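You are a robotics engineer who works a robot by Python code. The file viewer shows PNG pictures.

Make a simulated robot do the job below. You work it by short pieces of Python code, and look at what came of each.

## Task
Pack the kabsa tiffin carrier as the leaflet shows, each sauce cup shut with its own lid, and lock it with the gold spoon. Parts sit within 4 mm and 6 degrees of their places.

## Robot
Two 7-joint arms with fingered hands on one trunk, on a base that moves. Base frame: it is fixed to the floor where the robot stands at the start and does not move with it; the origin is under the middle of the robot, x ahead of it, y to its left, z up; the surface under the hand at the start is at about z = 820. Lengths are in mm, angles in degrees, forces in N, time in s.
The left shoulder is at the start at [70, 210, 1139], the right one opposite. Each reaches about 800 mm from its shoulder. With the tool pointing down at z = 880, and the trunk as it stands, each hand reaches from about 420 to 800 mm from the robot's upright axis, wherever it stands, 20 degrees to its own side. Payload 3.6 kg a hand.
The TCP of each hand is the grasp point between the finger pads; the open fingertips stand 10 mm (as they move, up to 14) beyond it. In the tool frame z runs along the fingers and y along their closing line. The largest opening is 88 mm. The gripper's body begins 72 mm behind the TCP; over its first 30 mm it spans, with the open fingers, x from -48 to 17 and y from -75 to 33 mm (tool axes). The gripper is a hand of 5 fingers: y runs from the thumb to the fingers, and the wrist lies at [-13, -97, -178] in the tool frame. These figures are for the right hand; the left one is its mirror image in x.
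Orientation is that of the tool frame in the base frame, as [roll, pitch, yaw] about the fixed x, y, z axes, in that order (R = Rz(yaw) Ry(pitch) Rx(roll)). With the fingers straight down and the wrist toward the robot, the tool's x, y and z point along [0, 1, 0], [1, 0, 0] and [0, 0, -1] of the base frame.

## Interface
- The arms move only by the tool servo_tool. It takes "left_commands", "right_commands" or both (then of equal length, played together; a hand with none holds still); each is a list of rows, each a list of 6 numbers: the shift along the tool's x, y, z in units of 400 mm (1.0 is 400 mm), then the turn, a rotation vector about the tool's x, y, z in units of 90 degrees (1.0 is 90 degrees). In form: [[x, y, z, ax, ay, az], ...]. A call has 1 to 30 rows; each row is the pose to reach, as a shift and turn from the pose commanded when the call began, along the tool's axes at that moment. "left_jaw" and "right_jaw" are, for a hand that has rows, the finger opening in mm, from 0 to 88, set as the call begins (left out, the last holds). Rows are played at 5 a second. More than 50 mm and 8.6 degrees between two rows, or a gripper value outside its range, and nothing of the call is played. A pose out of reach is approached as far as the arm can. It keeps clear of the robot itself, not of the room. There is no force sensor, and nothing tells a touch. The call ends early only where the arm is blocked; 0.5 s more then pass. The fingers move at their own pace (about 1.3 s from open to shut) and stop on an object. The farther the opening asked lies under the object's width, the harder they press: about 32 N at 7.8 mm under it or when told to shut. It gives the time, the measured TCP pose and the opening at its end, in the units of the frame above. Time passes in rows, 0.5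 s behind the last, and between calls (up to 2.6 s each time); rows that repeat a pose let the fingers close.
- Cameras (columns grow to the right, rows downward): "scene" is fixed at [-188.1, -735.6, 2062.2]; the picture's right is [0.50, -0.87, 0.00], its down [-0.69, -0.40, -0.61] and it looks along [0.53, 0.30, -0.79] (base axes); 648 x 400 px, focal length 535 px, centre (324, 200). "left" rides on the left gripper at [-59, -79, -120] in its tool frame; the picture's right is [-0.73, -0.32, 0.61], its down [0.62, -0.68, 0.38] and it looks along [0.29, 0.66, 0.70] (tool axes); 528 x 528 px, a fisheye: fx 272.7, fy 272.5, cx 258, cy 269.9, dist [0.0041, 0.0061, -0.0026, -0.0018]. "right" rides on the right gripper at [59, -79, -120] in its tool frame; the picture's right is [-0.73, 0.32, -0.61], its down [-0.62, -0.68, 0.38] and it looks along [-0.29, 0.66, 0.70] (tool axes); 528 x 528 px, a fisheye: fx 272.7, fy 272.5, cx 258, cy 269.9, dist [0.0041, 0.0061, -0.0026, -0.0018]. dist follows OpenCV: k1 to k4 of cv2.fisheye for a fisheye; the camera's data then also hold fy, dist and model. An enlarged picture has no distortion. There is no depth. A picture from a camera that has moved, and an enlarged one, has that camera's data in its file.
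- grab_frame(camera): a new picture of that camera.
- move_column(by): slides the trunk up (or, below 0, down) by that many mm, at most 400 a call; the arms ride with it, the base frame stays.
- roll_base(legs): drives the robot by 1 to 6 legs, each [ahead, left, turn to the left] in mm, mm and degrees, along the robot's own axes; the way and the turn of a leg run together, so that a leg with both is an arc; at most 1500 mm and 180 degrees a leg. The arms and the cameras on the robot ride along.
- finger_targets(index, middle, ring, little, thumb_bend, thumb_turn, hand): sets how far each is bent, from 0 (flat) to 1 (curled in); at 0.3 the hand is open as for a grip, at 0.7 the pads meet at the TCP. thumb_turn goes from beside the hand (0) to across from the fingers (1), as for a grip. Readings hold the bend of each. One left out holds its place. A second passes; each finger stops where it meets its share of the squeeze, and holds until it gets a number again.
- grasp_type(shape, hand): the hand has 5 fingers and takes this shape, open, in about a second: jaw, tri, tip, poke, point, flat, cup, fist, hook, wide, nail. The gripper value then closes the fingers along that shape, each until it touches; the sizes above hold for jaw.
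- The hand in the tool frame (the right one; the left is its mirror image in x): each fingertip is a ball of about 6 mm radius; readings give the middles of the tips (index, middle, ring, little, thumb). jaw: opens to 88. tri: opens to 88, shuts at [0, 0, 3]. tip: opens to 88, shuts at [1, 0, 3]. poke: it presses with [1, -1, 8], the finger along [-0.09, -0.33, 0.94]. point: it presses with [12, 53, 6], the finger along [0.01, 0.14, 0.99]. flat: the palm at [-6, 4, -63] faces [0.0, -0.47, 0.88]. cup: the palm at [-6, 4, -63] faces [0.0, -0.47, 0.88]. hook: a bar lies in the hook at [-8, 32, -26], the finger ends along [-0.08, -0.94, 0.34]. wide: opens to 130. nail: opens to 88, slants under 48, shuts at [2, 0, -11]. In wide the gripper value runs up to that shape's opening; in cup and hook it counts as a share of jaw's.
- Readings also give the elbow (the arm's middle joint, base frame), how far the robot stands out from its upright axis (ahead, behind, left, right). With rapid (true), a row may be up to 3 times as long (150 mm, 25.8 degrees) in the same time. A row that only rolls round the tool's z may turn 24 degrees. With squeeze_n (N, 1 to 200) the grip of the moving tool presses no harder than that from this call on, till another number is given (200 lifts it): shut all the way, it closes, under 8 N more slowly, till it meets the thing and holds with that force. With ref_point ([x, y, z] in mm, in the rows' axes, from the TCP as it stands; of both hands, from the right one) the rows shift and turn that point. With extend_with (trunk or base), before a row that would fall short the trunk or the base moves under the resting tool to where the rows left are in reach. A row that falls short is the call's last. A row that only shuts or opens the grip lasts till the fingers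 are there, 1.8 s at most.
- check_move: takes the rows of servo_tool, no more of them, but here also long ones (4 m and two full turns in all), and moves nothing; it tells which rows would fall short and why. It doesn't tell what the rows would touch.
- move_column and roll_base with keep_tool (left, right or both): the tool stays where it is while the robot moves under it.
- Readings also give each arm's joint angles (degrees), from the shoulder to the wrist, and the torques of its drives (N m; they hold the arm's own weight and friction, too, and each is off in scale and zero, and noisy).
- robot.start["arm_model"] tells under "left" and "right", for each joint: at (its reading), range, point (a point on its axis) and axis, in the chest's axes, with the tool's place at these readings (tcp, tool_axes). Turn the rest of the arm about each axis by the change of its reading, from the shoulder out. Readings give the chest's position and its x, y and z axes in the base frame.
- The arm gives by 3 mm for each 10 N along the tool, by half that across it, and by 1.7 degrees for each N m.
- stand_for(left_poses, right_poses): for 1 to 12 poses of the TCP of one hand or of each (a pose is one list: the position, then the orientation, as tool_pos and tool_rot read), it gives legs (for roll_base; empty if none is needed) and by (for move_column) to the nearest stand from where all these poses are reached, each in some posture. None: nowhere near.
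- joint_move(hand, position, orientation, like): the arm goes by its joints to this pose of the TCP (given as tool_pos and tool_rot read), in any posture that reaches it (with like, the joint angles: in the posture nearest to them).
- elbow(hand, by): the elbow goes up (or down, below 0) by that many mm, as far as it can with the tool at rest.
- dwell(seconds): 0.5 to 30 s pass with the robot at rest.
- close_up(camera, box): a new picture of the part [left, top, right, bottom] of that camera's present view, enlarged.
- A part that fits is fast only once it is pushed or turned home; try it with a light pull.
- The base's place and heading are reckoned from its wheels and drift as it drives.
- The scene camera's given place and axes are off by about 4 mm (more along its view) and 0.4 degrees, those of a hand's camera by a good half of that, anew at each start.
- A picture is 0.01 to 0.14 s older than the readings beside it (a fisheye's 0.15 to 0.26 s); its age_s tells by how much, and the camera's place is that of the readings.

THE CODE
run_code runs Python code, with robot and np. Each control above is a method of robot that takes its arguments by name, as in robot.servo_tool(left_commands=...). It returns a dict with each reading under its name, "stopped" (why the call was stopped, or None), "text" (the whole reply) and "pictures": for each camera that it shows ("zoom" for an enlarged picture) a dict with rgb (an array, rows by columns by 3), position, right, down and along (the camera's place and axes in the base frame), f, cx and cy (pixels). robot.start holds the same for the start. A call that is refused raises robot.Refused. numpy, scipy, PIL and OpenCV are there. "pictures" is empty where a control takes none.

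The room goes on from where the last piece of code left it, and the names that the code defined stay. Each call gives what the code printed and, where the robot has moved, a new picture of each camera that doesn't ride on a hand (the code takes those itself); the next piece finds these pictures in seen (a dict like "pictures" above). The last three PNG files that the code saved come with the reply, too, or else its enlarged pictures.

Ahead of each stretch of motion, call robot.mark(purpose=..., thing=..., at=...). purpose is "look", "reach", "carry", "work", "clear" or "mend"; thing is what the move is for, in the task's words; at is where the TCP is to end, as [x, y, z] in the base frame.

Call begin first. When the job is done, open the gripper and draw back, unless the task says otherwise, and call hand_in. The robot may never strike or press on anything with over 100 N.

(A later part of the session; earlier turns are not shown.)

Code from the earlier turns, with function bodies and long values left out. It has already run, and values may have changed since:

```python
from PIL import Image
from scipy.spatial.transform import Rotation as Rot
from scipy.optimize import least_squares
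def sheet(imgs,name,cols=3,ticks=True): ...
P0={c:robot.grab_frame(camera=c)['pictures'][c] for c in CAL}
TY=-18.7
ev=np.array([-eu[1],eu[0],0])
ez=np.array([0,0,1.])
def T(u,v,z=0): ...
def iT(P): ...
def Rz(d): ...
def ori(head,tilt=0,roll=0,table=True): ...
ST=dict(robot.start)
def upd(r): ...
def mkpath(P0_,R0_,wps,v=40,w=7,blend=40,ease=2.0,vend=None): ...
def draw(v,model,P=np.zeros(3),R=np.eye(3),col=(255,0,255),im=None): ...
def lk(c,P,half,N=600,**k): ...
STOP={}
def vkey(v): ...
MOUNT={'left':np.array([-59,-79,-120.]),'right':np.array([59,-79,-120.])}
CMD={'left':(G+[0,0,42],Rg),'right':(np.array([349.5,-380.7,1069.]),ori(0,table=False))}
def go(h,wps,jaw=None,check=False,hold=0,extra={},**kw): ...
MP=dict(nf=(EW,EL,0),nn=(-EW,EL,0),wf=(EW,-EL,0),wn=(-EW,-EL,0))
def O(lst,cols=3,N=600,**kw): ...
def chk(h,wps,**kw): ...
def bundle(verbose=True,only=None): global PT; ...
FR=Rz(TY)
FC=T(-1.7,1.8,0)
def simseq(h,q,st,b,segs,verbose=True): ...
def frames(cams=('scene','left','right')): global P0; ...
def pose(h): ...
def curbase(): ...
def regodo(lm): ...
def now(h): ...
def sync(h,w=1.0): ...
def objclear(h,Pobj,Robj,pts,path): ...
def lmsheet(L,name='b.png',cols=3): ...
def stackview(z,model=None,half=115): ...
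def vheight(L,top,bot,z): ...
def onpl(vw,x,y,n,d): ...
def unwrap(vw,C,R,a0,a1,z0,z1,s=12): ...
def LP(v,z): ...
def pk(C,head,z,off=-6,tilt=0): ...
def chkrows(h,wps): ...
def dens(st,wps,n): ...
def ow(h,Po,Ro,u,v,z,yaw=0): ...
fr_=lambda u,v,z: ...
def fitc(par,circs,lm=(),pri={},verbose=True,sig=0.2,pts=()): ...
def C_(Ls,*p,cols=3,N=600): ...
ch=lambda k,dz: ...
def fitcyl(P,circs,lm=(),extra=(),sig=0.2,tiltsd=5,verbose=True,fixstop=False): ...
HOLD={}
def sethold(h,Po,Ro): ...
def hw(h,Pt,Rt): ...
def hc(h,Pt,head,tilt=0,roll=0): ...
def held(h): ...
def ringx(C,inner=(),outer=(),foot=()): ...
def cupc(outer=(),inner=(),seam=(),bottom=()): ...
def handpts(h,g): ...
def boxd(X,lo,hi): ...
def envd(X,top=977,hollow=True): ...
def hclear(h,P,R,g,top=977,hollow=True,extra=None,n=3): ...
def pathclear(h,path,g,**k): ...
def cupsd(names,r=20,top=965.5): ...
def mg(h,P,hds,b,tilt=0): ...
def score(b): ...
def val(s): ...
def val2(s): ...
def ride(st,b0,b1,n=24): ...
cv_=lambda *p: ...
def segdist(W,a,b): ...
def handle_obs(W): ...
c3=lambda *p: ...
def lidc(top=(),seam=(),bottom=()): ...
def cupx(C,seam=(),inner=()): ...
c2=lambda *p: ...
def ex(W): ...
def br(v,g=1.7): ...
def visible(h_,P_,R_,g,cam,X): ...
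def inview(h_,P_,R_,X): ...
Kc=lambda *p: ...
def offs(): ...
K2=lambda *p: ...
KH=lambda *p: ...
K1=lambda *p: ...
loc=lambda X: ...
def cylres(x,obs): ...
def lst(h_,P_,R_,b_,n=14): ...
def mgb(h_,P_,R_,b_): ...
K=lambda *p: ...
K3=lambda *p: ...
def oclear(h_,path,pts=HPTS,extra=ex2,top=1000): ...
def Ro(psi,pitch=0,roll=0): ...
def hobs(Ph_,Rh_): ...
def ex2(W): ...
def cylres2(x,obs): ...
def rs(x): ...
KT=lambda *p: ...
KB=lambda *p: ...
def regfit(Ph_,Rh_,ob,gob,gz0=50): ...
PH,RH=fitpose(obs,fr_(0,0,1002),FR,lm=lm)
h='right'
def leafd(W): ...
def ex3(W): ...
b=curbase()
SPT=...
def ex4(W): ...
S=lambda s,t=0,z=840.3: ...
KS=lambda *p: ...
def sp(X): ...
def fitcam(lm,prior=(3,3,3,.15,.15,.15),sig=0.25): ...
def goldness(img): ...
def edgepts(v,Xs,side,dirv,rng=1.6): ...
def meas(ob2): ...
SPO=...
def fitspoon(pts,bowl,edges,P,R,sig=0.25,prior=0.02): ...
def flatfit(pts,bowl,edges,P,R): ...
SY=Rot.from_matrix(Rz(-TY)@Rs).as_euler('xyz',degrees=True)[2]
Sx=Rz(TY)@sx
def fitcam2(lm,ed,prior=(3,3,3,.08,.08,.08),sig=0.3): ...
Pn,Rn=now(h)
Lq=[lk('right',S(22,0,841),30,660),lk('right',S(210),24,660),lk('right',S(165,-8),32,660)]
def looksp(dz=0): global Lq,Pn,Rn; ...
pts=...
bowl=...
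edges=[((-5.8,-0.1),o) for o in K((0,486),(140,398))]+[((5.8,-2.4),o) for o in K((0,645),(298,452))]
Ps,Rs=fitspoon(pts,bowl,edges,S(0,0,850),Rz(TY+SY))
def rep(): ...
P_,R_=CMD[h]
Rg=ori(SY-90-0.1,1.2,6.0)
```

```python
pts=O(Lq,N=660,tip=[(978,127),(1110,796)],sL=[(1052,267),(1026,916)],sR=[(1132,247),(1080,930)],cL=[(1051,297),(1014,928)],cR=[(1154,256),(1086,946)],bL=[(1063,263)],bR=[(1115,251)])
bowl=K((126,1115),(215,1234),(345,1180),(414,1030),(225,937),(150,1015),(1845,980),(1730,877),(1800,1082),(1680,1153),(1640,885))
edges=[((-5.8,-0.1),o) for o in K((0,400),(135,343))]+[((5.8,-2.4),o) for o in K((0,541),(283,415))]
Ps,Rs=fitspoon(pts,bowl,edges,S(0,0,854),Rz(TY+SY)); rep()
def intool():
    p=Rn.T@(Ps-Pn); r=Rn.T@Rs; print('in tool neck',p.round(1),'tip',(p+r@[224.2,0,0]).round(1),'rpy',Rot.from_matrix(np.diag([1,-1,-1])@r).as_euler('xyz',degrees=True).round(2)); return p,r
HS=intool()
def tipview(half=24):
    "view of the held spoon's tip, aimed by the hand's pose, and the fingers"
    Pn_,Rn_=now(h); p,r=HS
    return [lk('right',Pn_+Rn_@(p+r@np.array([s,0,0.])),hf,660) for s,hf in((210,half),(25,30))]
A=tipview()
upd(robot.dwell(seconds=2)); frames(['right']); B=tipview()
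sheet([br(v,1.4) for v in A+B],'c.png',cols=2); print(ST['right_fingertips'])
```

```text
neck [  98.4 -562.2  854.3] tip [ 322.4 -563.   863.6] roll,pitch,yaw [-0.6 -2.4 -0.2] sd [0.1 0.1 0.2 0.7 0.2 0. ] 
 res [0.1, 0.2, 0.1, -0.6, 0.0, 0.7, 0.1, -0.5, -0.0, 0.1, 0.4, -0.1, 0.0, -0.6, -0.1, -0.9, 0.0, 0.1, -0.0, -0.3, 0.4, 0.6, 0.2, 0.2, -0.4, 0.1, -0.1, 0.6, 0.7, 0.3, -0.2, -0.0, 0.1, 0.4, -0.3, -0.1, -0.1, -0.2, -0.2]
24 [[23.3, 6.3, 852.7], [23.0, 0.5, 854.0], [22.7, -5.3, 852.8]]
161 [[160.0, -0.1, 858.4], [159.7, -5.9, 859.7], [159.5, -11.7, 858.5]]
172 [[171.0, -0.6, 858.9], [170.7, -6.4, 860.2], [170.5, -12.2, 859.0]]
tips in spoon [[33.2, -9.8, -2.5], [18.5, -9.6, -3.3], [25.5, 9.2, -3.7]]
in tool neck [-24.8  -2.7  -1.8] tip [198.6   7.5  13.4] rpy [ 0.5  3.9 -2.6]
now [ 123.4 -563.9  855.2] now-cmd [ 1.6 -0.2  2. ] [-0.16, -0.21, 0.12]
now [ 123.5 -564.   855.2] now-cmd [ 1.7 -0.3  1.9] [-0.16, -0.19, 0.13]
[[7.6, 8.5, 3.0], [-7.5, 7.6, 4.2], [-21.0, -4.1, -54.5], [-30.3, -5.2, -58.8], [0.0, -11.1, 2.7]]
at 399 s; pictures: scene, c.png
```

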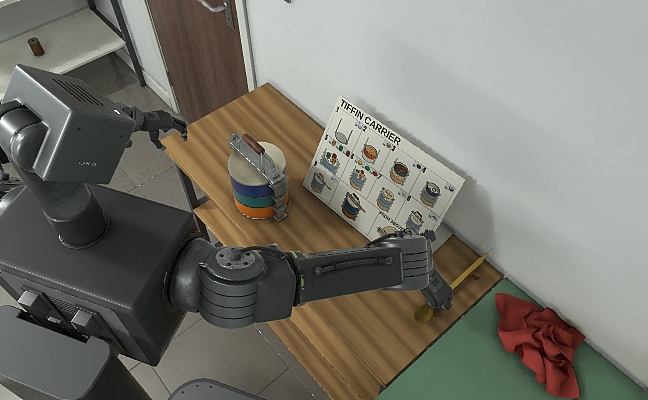

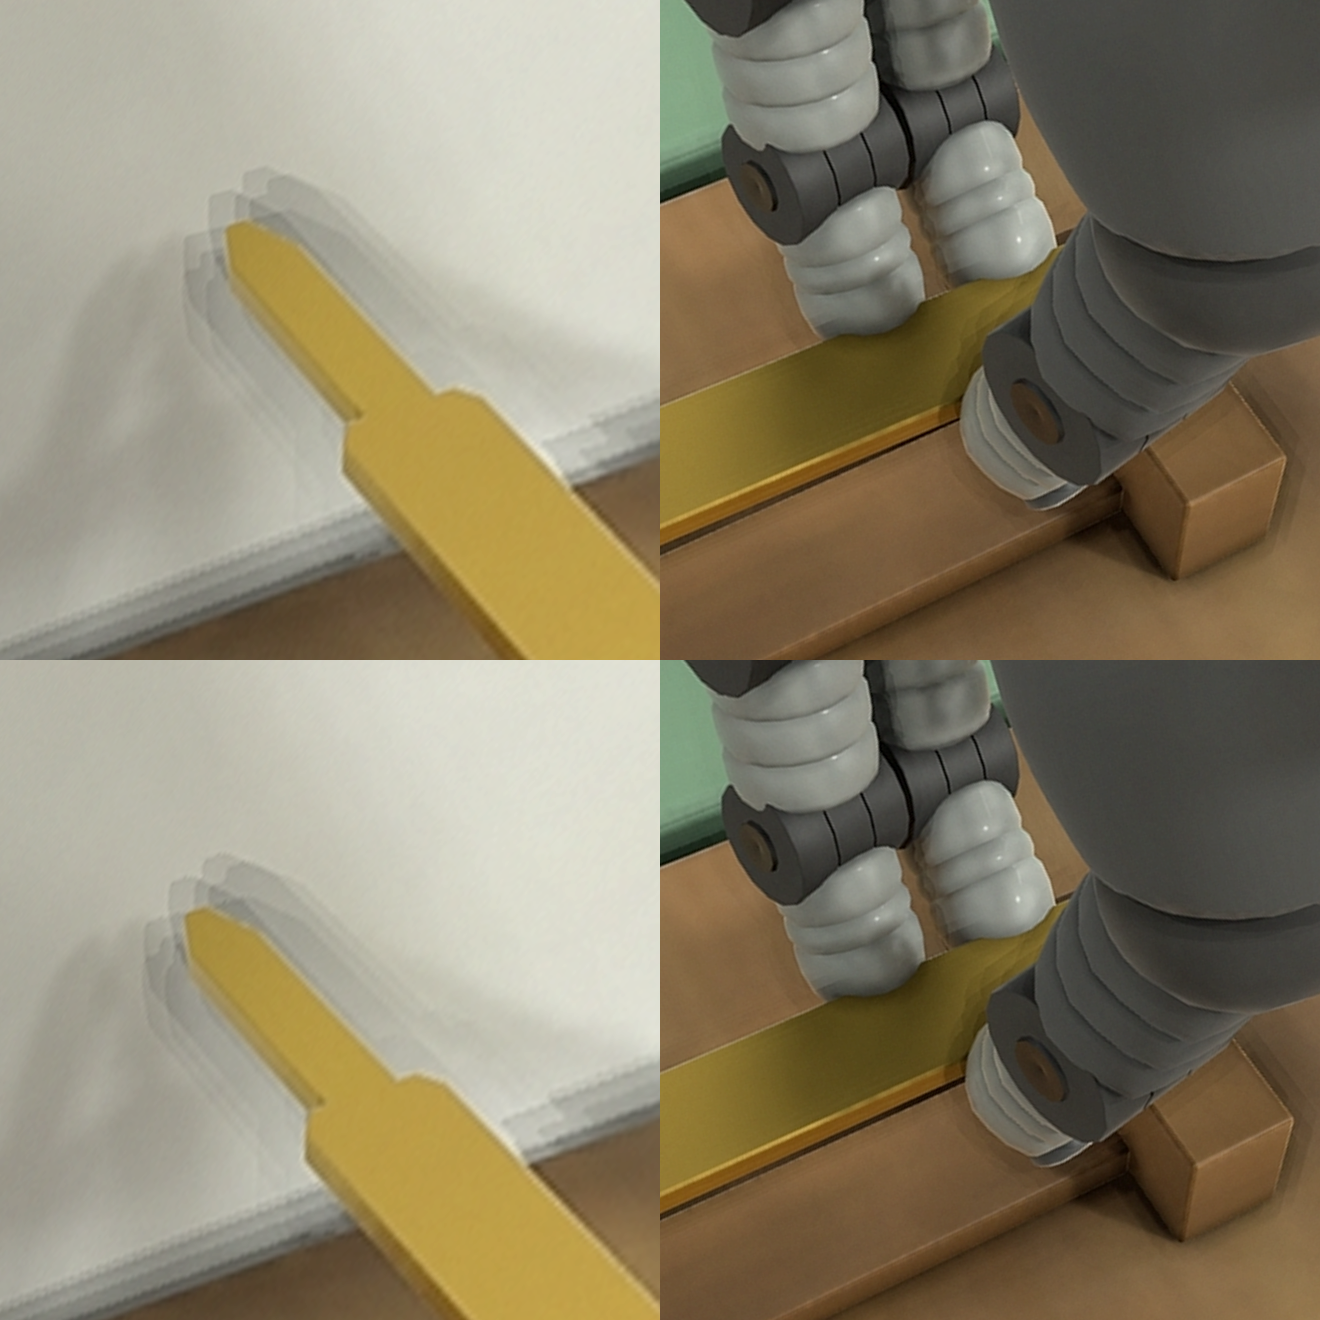

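```python
Pc,Rc=CMD[h]
p,r=HS; r=Rot.from_euler('z',-0.5,degrees=True).as_matrix()@r   # middle of the sway
HOLD[h]=(p.copy(),r.copy())
def spose(tip_v,du=0,ztop=1007.3,yaw=0,pitch=0,roll=0):
    R=Rz(TY+90+yaw)@Rot.from_euler('y',pitch,degrees=True).as_matrix()@Rot.from_euler('x',roll,degrees=True).as_matrix()
    return fr_(du,tip_v,ztop)-R@np.array([224.2,0,0]),R
Pe,Re=hw(h,*spose(-118,ztop=1011,pitch=-0.7)); print(iT(Pe),np.round((Rz(-TY)@Re).T,3).tolist())
def wedge(W):
    a=np.radians(3.8); X=W-[114,-37,0]; U=X[:,0]*np.cos(a)+X[:,1]*np.sin(a); V=-X[:,0]*np.sin(a)+X[:,1]*np.cos(a)
    d1=-(U*0.8647-(W[:,2]-823)*0.5024); d2=-421-V; d3=W[:,2]-1088
    D=np.c_[d1,d2,d3]; return np.where((D<0).all(1),D.max(1),np.linalg.norm(np.maximum(D,0),axis=1))
def ex4(W):
    d=ex3(W); [d.pop(k) for k in('shaft','bowl')]; d['leaf']=wedge(W); return d
w3=[(T(112,-570,892),ori(-87,1,6)),(T(72,-612,932),ori(-68,1,6)),(T(38,-605,972),ori(-42,1,6)),(T(15,-500,1008),ori(-12,1,6)),(Pe,Re)]
kw=dict(v=27,w=4.8,blend=[25,60,60,80],ease=3)
path=mkpath(Pc,Rc,w3,**kw); print(len(path),oclear(h,path[2:],pts=SPT,extra=ex4,top=1003)); print(pathclear(h,path[2:],8,top=1003,hollow=False,extra=ex4))
print([mgb(h,*p_,b) for p_ in path[::2]])
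w4=[hw(h,*spose(85))]
print(chk(h,w3,**kw)); print(chk(h,w3+w4,blend=1))
simseq(h,ST['right_joint angles'],CMD[h],b,[('carry',w3),('ins',w4)])
lc=P0 and None
cl=pose('left')[0]+pose('left')[1]@MOUNT['left']
for v_ in(-118,-100,-60,0,85):
    Pq,Rq=hw(h,*spose(v_)); X=fr_(0,v_,1007.3); print(v_,'left sees',visible(h,Pq,Rq,8,cl,X),inview('left',*pose('left'),X),'right',inview(h,Pq,Rq,fr_(0,-93.6,1006)),inview(h,Pq,Rq,X))
```

```text
[   0.1 -315.4 1008.5] [[-0.038, 0.996, 0.079], [0.999, 0.037, 0.012], [0.009, 0.08, -0.997]]
27 [('plate', (18.0, 24)), ('ears', (19.5, 24)), ('wall', (23.8, 0)), ('wpost', (24.6, 24)), ('leaf', (33.8, 8))]
[('rest', (39.5, 'mid', 0)), ('table', (53.3, 'mid', 0)), ('leaf', (76.3, 'cam', 0)), ('leafb', (112.2, 'thumb', 0))]
[17, 15, 14, 13, 14, 16, -1, 21, 19, 17, 15, 13, 12, 12]
every row is in reach
every row is in reach
   carry e0 m9(j6) dq9 c(23, ('cam', 'leaf'))
   ins e0 m3(j6) dq4 c(38, ('palm', 'post')) [  80.   22. -109.   94.   40.  -78.  117.]
-118 left sees (201.4, 'cam') [388.0, 82.0] right [2.0, 111.0] [17.0, 124.0]
-100 left sees (201.1, 'cam') [381.0, 89.0] right [13.0, 122.0] [17.0, 124.0]
-60 left sees (199.2, 'cam') [363.0, 107.0] right [41.0, 150.0] [17.0, 124.0]
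0 left sees (192.1, 'cam') [332.0, 138.0] right [102.0, 206.0] [17.0, 124.0]
85 left sees (170.1, 'cam') [281.0, 192.0] right [219.0, 303.0] [17.0, 124.0]
at 399 s; pictures: scene
```

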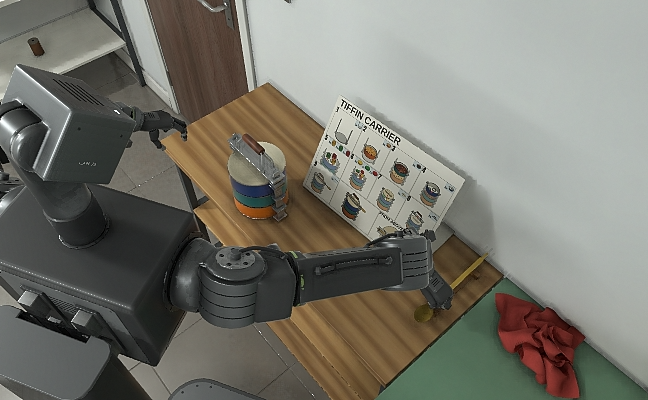

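```python
robot.mark(purpose='carry',thing='gold spoon',at=Pe.round().tolist())
go(h,w3,hold=2,**kw); print(ST['right_fingertips'])
frames(['scene','left','right']); Pn,Rn=now(h)
def views():
    global Lq
    p,r=HOLD[h]; Pt=Pn+Rn@(p+r@np.array([224.2,0,0])); Pb=Pn+Rn@(p+r@np.array([-20,0,0]))
    Lq=[lk('left',Pt-5*ev,38,660),lk('right',Pt-2*ev,32,660),lk('scene',Pt-5*ev,50,660),lk('left',Pb,55,660),lk('right',Pn,36,660),lk('right',Pb-8*ev,40,660)]
    sheet([br(v,1.35) for v in Lq],'c.png')
views()
```

```text
right T [   0.4 -314.5 1010.9] rot [179.2, -4.4, 73.4] gap 5.7 q [83.2, 58.4, -119.9, 124.8, 24.5, -72.7, 117.8] t 405.2 stopped None
  meas-cmd [0.3 0.9 2.4] [-0.14, -0.1, -0.13]
[[7.6, 8.5, 3.0], [-8.7, 8.1, 2.6], [-21.0, -4.1, -54.5], [-30.3, -5.2, -58.8], [0.9, -11.0, 2.9]]
now [   0.6 -312.9 1010.2] now-cmd [0.5 2.5 1.7] [-0.14, -0.23, -0.15]
at 405 s; pictures: scene, c.png
```

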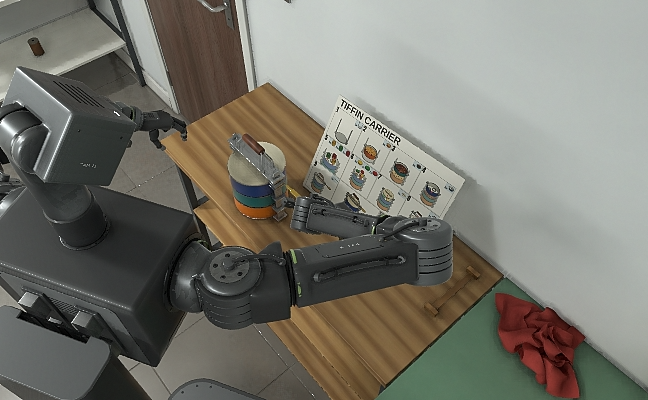

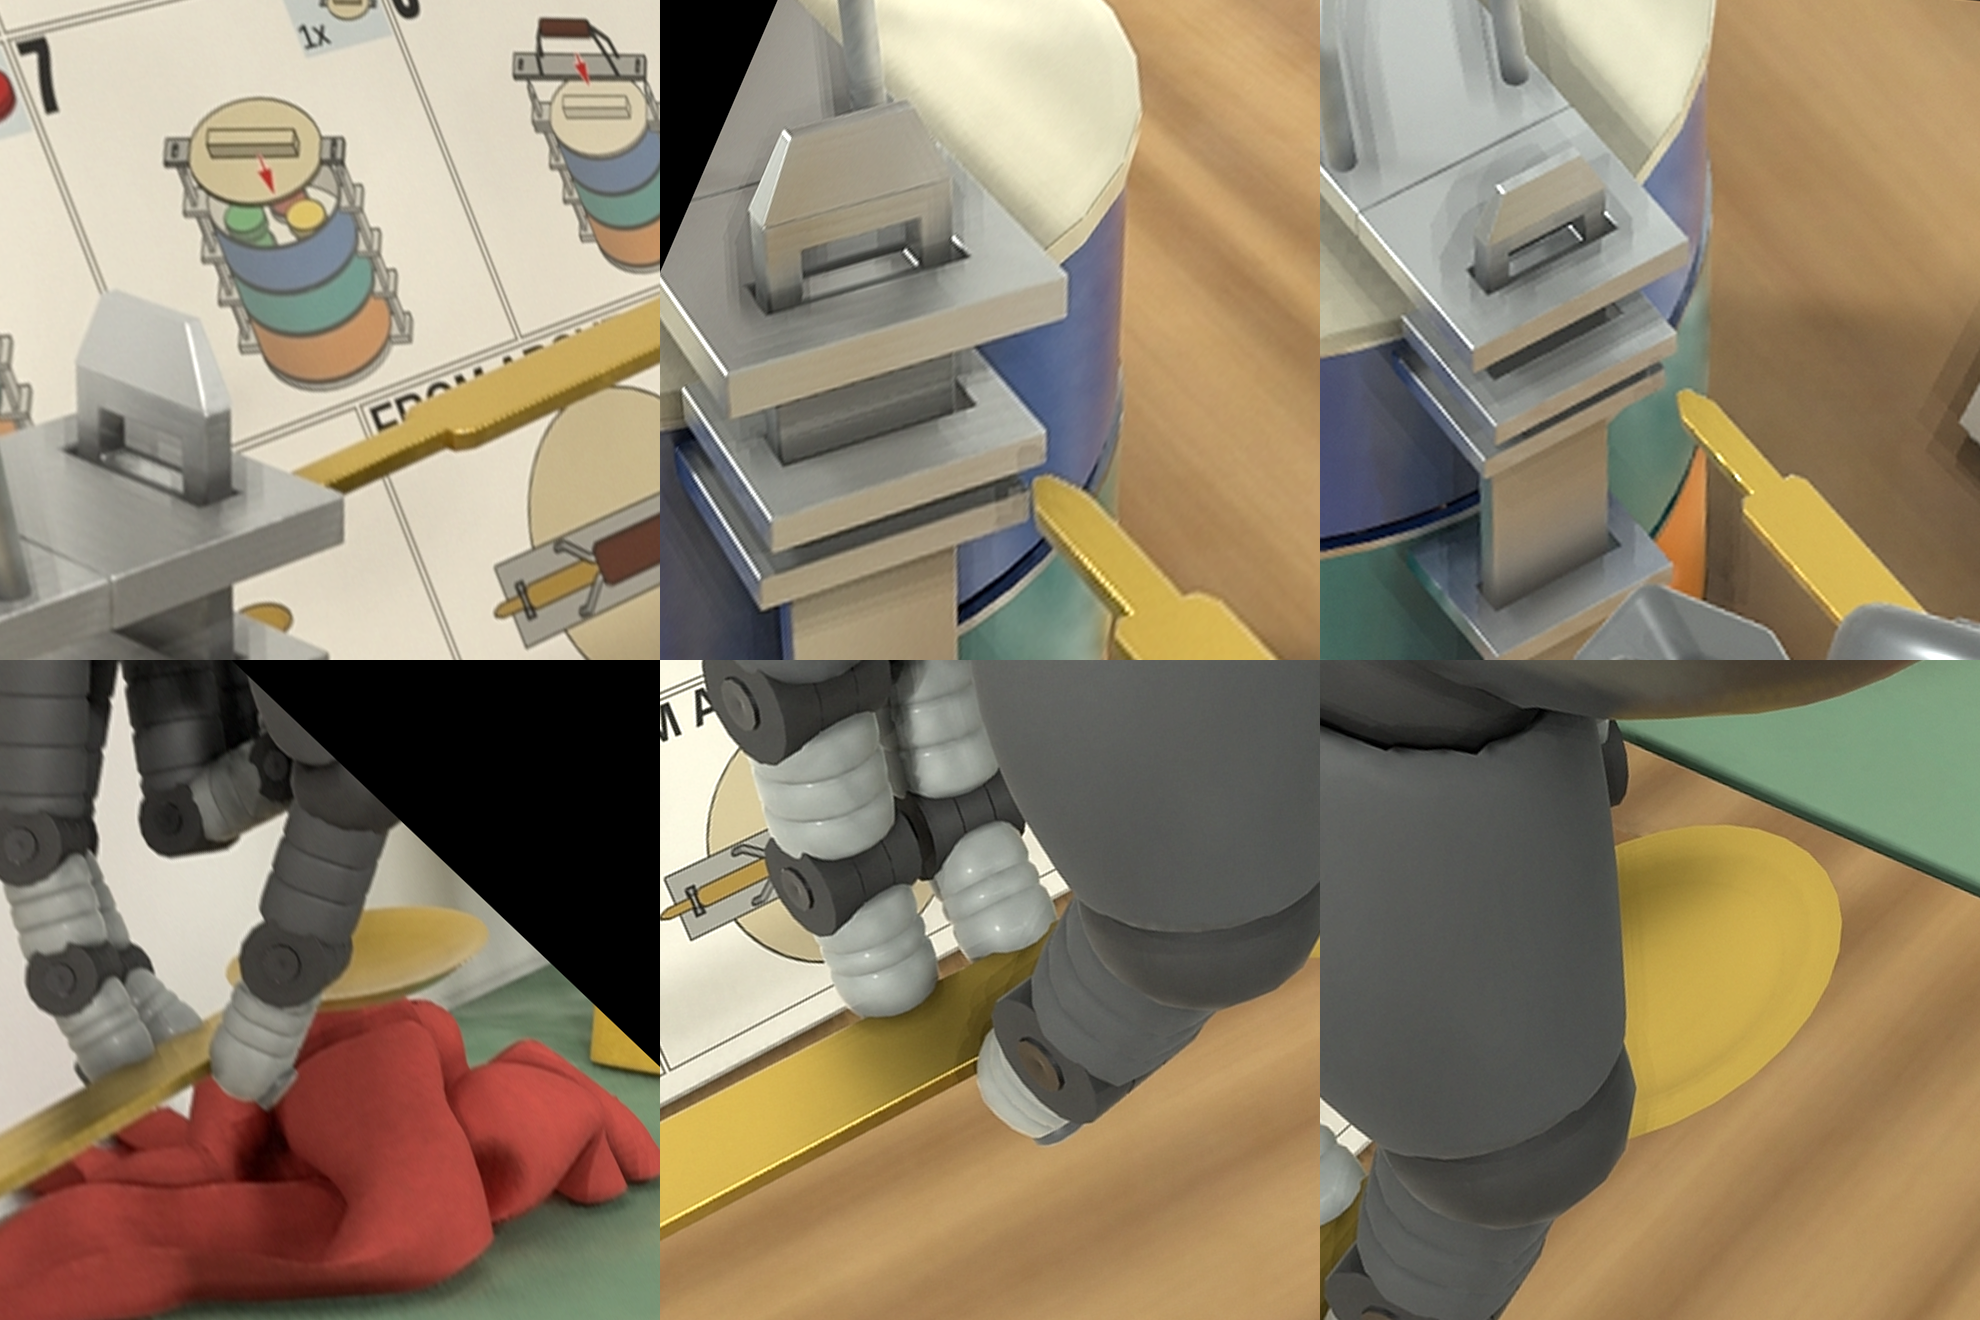

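```python
for k,(u_,v_,z_) in dict(wb_fo=(10.7,-93.6,1013.2),e_no_t=(-6.9,-93.6,1009.1),e_fo_t=(6.9,-93.6,1009.1),e_ni_t=(-6.9,-89.8,1009.1),e_fi_t=(6.9,-89.8,1009.1)).items(): PT[k]=fr_(u_,v_,z_)
for k in('hwn','hwf','s_wno','s_wfo','s_wni','s_wfi','hnn','hnf','s_nno','s_nfo','s_nni','s_nfi'): PT[k]=PH+RH@np.array(MP[k],float)
def fitstops(lm,sig=0.25,verbose=True):
    keys=sorted({vkey(o[0]) for _,o in lm})
    def res(x):
        for i,k in enumerate(keys): STOP[k]=x[6*i:6*i+6].copy()
        out=[]
        for m,(v,a,c) in lm: X=PT[m]; out+=list((v.proj(X).ravel()-[a,c])*np.linalg.norm(X-v.pos0)/v.f/sig)
        pr=np.concatenate([[1.2,1.2,1.2,.1,.1,.1] if k[0]!='scene' else [1,1,1,.02,.02,.02] for k in keys])
        return np.r_[out,x/pr]
    s=least_squares(res,np.zeros(6*len(keys))); res(s.x)
    if verbose: print([(k[0],STOP[k].round(2).tolist()) for k in keys],'\n res',(s.fun[:2*len(lm)]*sig).round(1).tolist())
lm=O(Lq,N=660,wt_fi=[(104,293)],wt_ni=[(190,323),(783,130),(1497,181)],wt_no=[(201,319),(792,136),(1504,190)],wt_fo=[(915,108),(1584,157)],wb_ni=[(204,416),(749,211)],wb_no=[(231,409),(764,228),(1490,245)],wb_fi=[(77,362)],wb_fo=[(952,177),(1605,194)],
 hwn=[(343,496),(729,377),(1474,352)],hwf=[(1066,275),(1688,243)],s_wfi=[(62,451)],s_wni=[(200,508)],s_wno=[(246,492),(768,315),(1484,293)],s_wfo=[(968,255),(1617,227)],e_no_t=[(802,251)],e_fo_t=[(921,218)],e_fi_t=[(98,407)],e_ni_t=[(181,442)])
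fitstops(lm)
pts=O(Lq,N=660,tip=[(1041,478),(1686,391)],sL=[(1113,618),(1744,497),(445,431)],sR=[(1205,592),(1792,476),(412,406)],cL=[(464,434)],cR=[(1224,600),(1806,482)],bL=[(1133,611),(1757,491)],bR=[(1183,595),(1783,478)])
bowl=K((1841,930),(1735,825),(1795,1048),(1670,1128),(1640,843),(488,935),(420,906),(370,910))
edges=[((-5.8,-0.1),o) for o in K((660,1123),(850,1023))]+[((5.8,-2.4),o) for o in K((660,1240),(976,1077))]+[((-5.8,-0.1),o) for o in K((655,301))]
P_,R_=held(h); Ps,Rs=fitspoon(pts,bowl,edges,P_,R_)
def rep2():
    f=lambda X:(FR.T@(X-FC)).round(1).tolist()
    print('tip',f(Ps+Rs@[224.2,0,-1.25]),'shoulder',f(Ps+Rs@[199.5,0,-1.25]),'pinch',f(Ps+Rs@[25,0,-1.25]),'rpy',Rot.from_matrix(Rz(-TY-90)@Rs).as_euler('xyz',degrees=True).round(2))
    global Pr
    k=[k for k in STOP if k==vkey(Lq[1])]; Pr=Pn+(Lq[1].R0@STOP[k[0]][:3] if k else 0)
    print('TCP',f(Pr),'tips in spoon',[(Rs.T@(Pr+Rn@f_-Ps)).round(1).tolist() for f_ in np.array(ST['right_fingertips'])[[0,1,4]]])
rep2(); intool()
sheet([draw(v,SPO,Ps,Rs,im=br(v,1.35)) for v in Lq],'c.png')
```

```text
[('left', [-0.51, 0.03, 0.4, -0.04, -0.0, -0.03]), ('right', [1.17, 0.21, 1.16, -0.05, 0.05, 0.03]), ('scene', [0.04, 0.03, 0.02, 0.0, 0.0, -0.0])] 
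 res [0.0, 0.2, -0.4, 0.2, 0.1, 0.1, 0.1, 0.7, -0.1, 0.1, -0.0, 0.4, 0.2, 0.6, -0.3, 0.1, -0.7, -0.1, 0.2, -0.3, 0.2, -0.2, 0.1, -0.5, 0.1, -0.2, -0.3, 0.2, 0.0, 0.2, -0.1, -0.1, -0.1, -1.2, 0.3, -0.1, -0.4, -0.2, -0.3, -0.4, 0.4, 0.0, 0.2, -0.5, -0.3, 0.1, 0.1, 0.1, -0.4, 0.2, 0.0, -0.0, 0.6, 0.3, 0.3, 0.4, 0.2, 0.4, -0.1, -0.1, -0.2, -0.1, 0.2, 0.0, 0.2, -0.2]
neck [  -1.  -339.2 1012.3] tip [   7.2 -116.3  990.4] roll,pitch,yaw [ 1.1  5.6 87.9] sd [0.1 0.1 0.1 0.2 0.6 0.1] 
 res [0.2, -0.2, -0.4, -0.5, 0.5, 0.0, -0.0, -0.1, 1.0, 0.4, -0.4, -0.0, 0.3, -0.5, -1.1, 1.2, 1.1, -0.4, 0.0, 0.0, 0.4, -0.6, 0.0, 0.2, -0.6, 0.1, 0.3, 0.2, 0.3, -0.2, -0.4, 0.3, 0.4, 0.4, -0.4, -0.3, 0.3, -0.2, -0.0, -0.4, -0.3, 0.0, 0.2]
tip [8.9, -118.2, 989.2] shoulder [8.0, -142.8, 991.6] pinch [1.6, -316.3, 1008.7] rpy [ 1.1  5.6 -2.1]
TCP [3.3, -316.0, 1010.0] tips in spoon [[33.9, -9.6, -1.2], [17.8, -10.5, -3.6], [25.9, 9.3, -3.0]]
in tool neck [-26.   -2.4  -4.2] tip [194.2  13.   35. ] rpy [ 1.7 10.1 -4. ]
at 405 s; pictures: c.png
```

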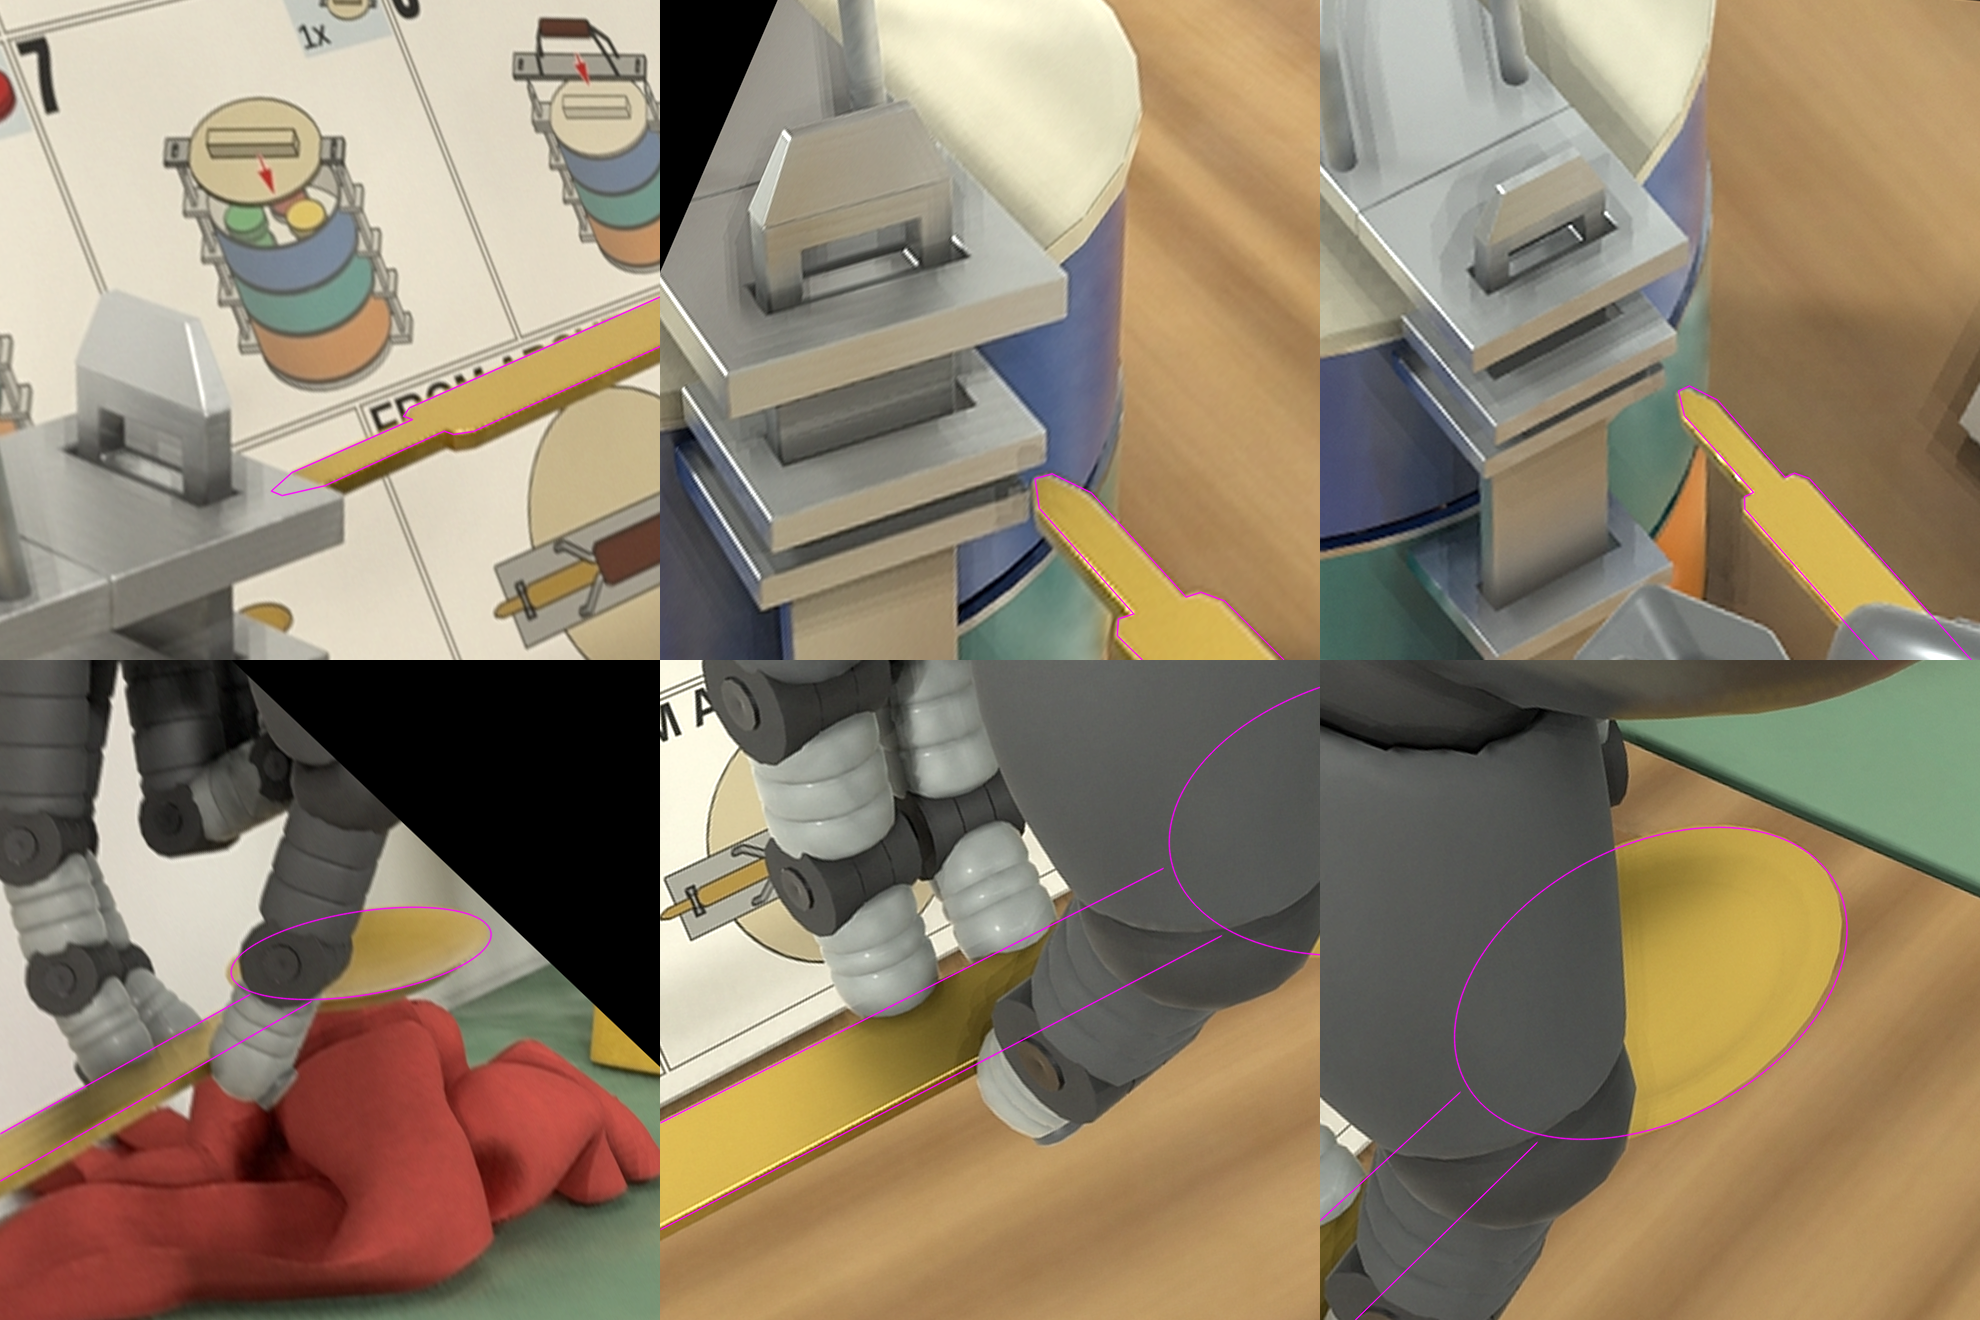

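```python
def rehold(dyaw=0,dpitch=0):
    "hold relative to the commanded pose, from the last fit"
    sethold(h,Ps,Rs@Rot.from_euler('zy',[dyaw,dpitch],degrees=True).as_matrix())
    if dyaw or dpitch:
        R2=Rs@Rot.from_euler('zy',[dyaw,dpitch],degrees=True).as_matrix(); c=Ps+Rs@[25,0,-1.25]; sethold(h,c-R2@[25,0,-1.25],R2)
def sp2(tv,tu=0,tz=1006,pu=0,pz=1006.3,roll=0):
    "spoon pose from the mid-plane points at its tip and at the pinch"
    tip=fr_(tu,tv,tz); L=199.2; dv=np.sqrt(L*L-(tz-pz)**2-(tu-pu)**2); c=fr_(pu,tv-dv,pz); x=(tip-c)/L; y=np.cross(ez,x); y/=np.linalg.norm(y)
    R=np.c_[x,y,np.cross(x,y)]@Rot.from_euler('x',roll,degrees=True).as_matrix(); return c-R@[25,0,-1.25],R
rehold(0.4)
wa=hw(h,*sp2(-111,0,1009.8,0,1007.3,0.5)); wb=hw(h,*sp2(-99.5,0,1009.8,0,1007.0,0.5))
path=mkpath(*CMD[h],[wa,wb],v=8,w=2.6,blend=4,ease=0.8)
for P_,R_ in path:
    p,r=HOLD[h]; print((FR.T@(P_+R_@(p+r@[224.2,0,-1.25])-FC)).round(1),end=' ')
print(chk(h,[wa,wb,hw(h,*sp2(85,0,1004.2))],blend=1)); print([mgb(h,*hw(h,*sp2(v_,0,1004.2)),b) for v_ in(-100,-50,0,50,85)])
```

```text
in tool [-23.4  -1.9  -5.8] axis [ 0.2  0.  -1. ]
in tool [-23.4  -1.7  -5.8] axis [ 0.2  0.  -1. ]
[   5.8 -116.3  994. ] [   3.  -113.3 1001.5] [   0.3 -109.5 1009.1] [  -0.  -104.2 1009.8] [  -0.   -99.5 1009.8] every row is in reach
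[15, 14, 14, 15, 17]
at 405 s; pictures: scene
```

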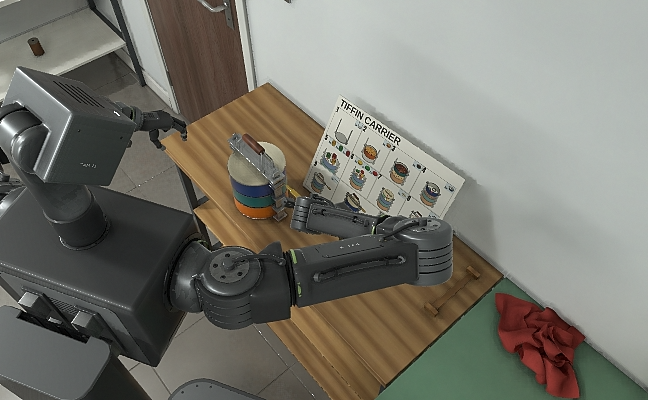

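```python
robot.mark(purpose='carry',thing='gold spoon',at=wb[0].round().tolist())
go(h,[wa,wb],v=8,w=2.6,blend=4,ease=0.8); print(ST['right_fingertips'])
frames(['scene','left','right']); Pn,Rn=now(h)
def views(c=None):
    global Lq
    Ph_,Rh_=held(h); Pt=fr_(0,-100,1007) if c is None else c; Pb=Ph_+Rh_@np.array([-20,0,0])
    Lq=[lk('left',Pt,30,660),lk('right',Pt,26,660),lk('scene',Pt,36,660),lk('left',Pb,55,660),lk('right',Pn,36,660),lk('right',Pb-8*ev,40,660)]
    sheet([br(v,1.3) for v in Lq],'c.png')
views(fr_(0,-104,1007))
```

```text
right T [   0.4 -298.1 1006.9] rot [178.3, -10.4, 75.2] gap 0.0 q [80.5, 59.2, -118.6, 124.5, 19.1, -67.5, 121.2] t 406.8 stopped None
  meas-cmd [ 1.8 -0.3  0.2] [-0.5, 0.03, -0.17]
[[7.0, 0.8, 2.5], [-8.2, 1.0, 2.2], [-20.3, -4.9, -48.9], [-29.3, -6.6, -53.8], [0.6, -3.1, 2.2]]
now [  -0.8 -297.8 1007.3] now-cmd [ 0.7 -0.1  0.5] [-0.44, 0.0, -0.26]
at 409 s; pictures: scene, c.png
```

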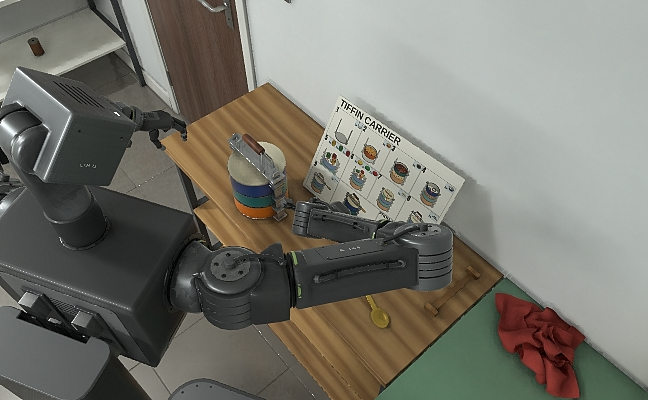

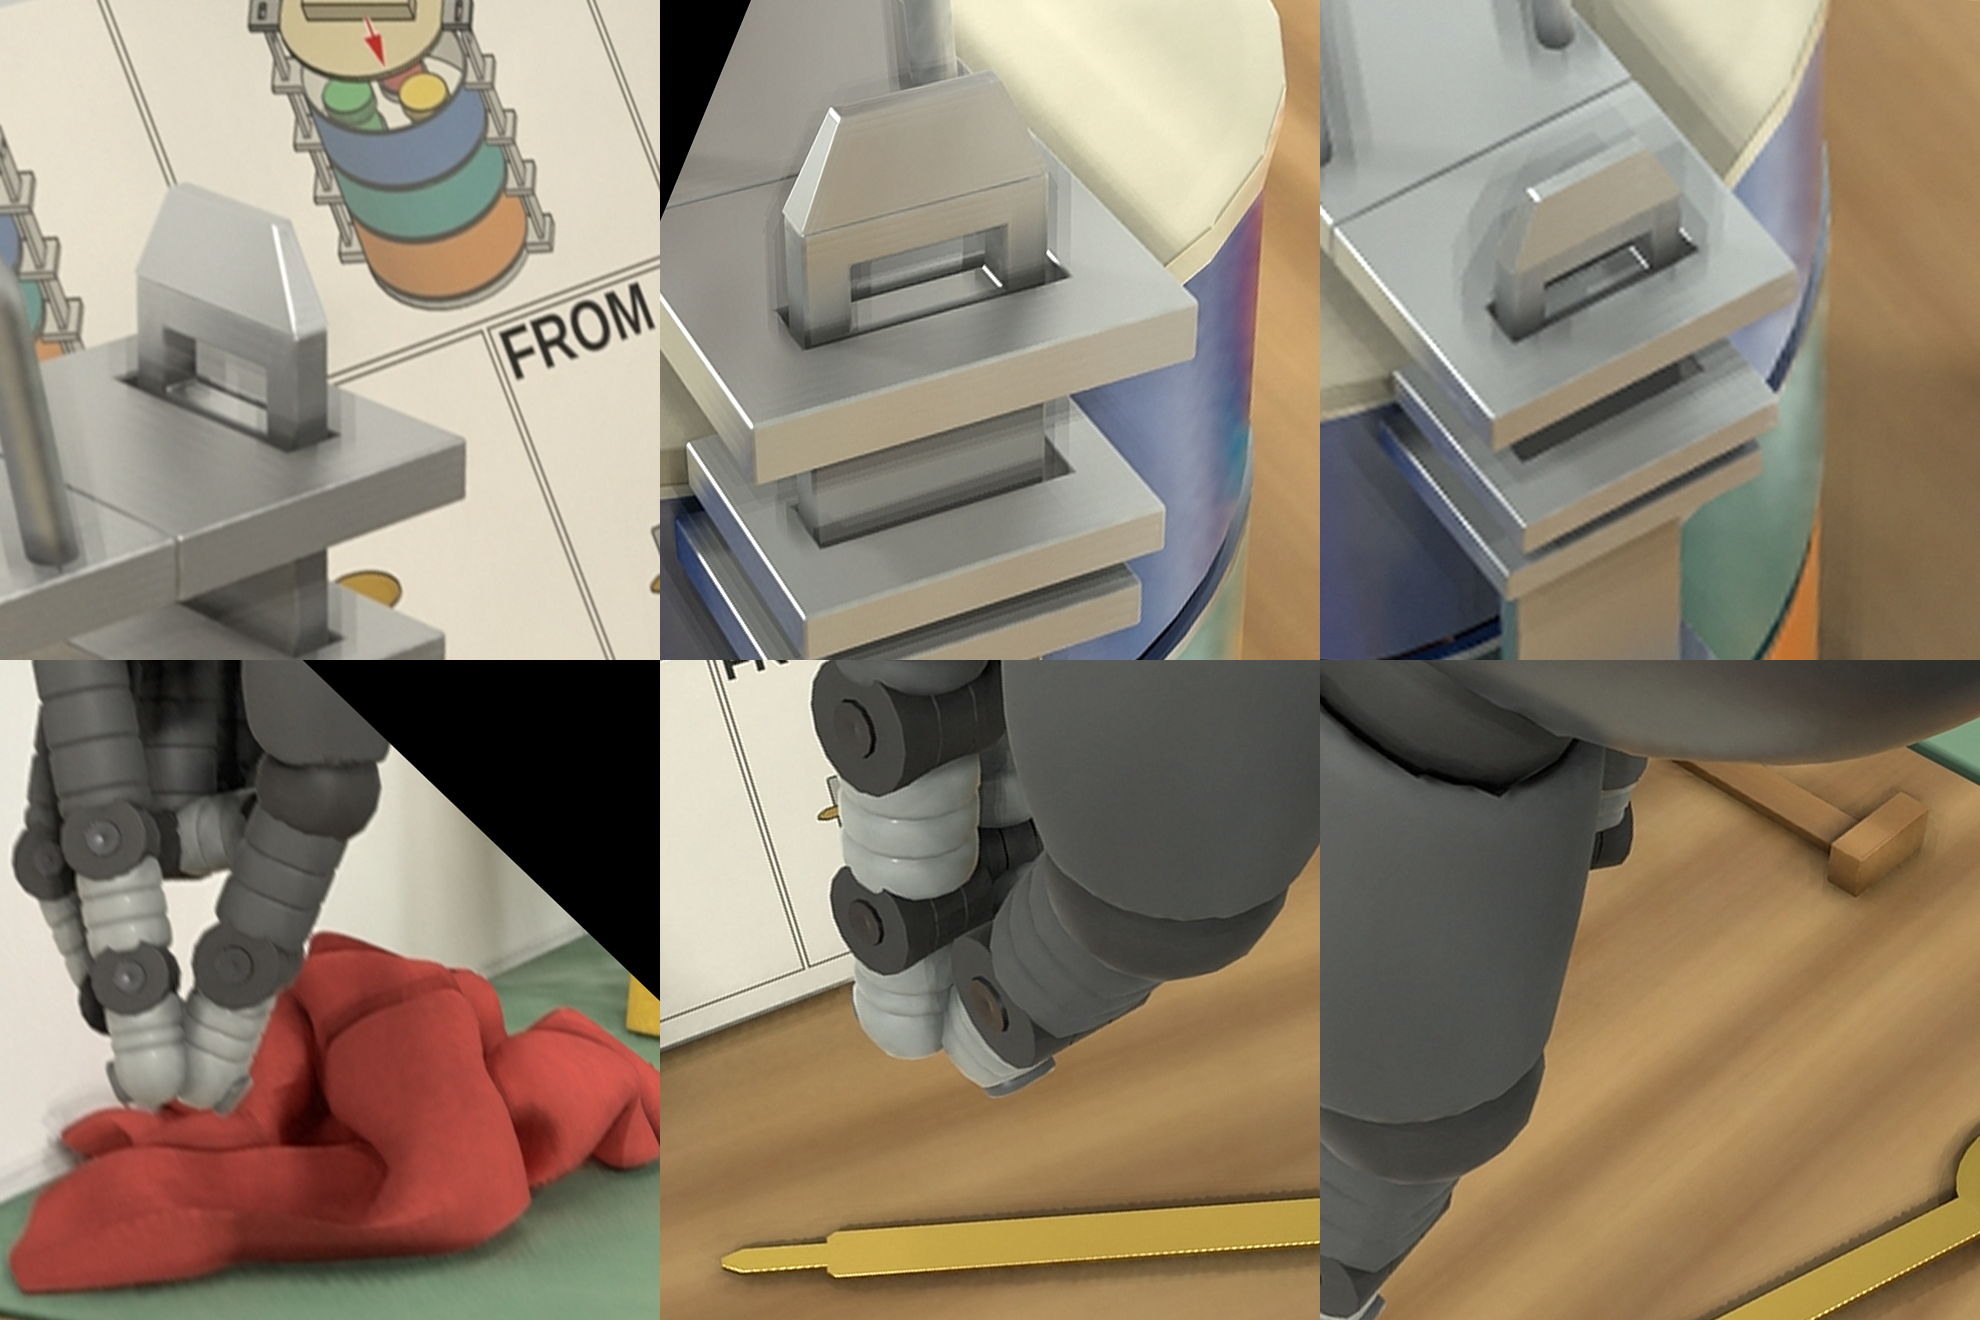

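```python
frames(['scene','left','right']); Pn,Rn=now(h)
Image.fromarray(np.hstack([P0['left']['rgb'],P0['right']['rgb']])).resize((1980,990),Image.LANCZOS).save('a.png')
v=Lq[4]; print(iT(v.onz(722-660,1265-660,825)),iT(v.onz(1319-660,1220-660,828))); v=Lq[5]; print(iT(v.onz(1960-1320,1200-660,829)))
```

```text
now [  -0.8 -297.8 1007.3] now-cmd [ 0.7 -0.1  0.6] [-0.44, 0.0, -0.27]
[  66.9 -257.   825. ] [  24.1 -391.8  828. ]
[   3.6 -471.5  829. ]
at 411 s; pictures: a.png
```

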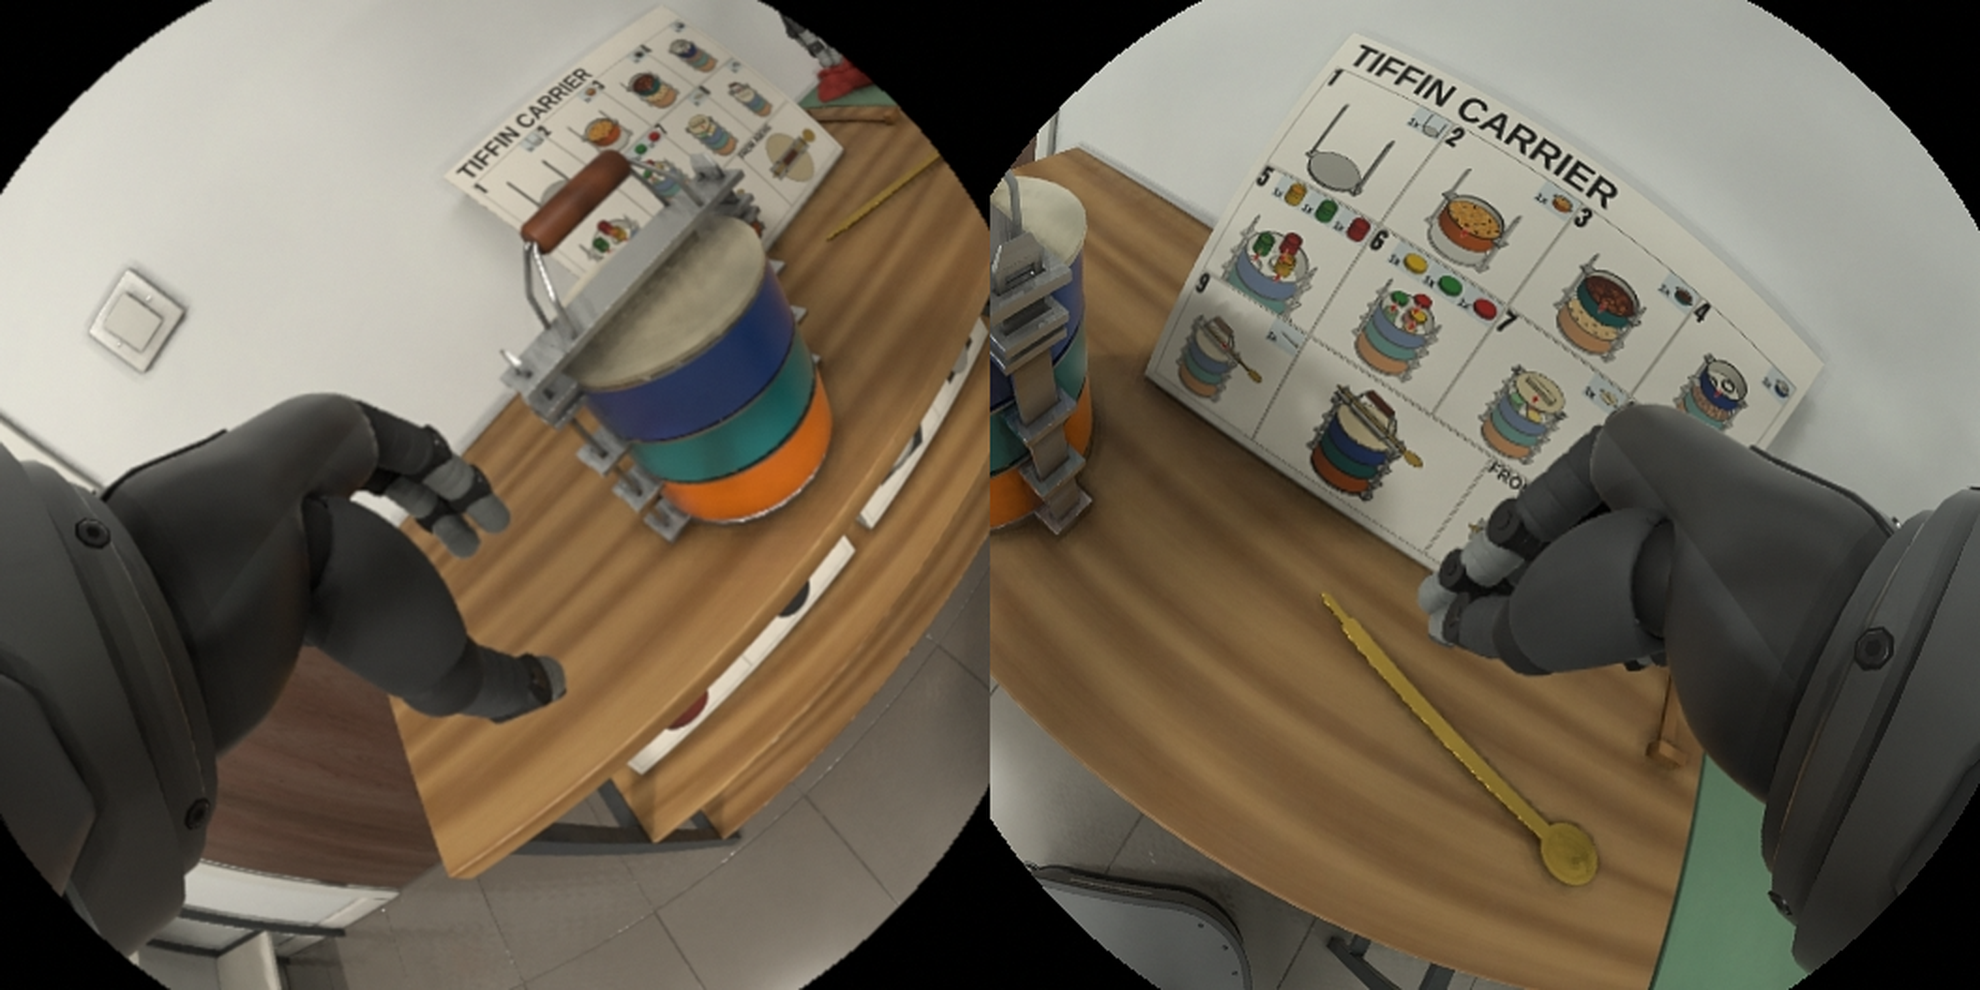

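```python
Lq=[lk('right',T(-4,-493,829),45,660),lk('right',T(63,-270,825),26,660),lk('scene',T(-4,-490,829),50,660),lk('left',T(63,-275,825),40,660),lk('right',T(20,-410,827),30,660),lk('left',T(15,-430,827),80,660)]
sheet([br(v,1.3) for v in Lq],'c.png')
```

```text
at 412 s; pictures: c.png
```

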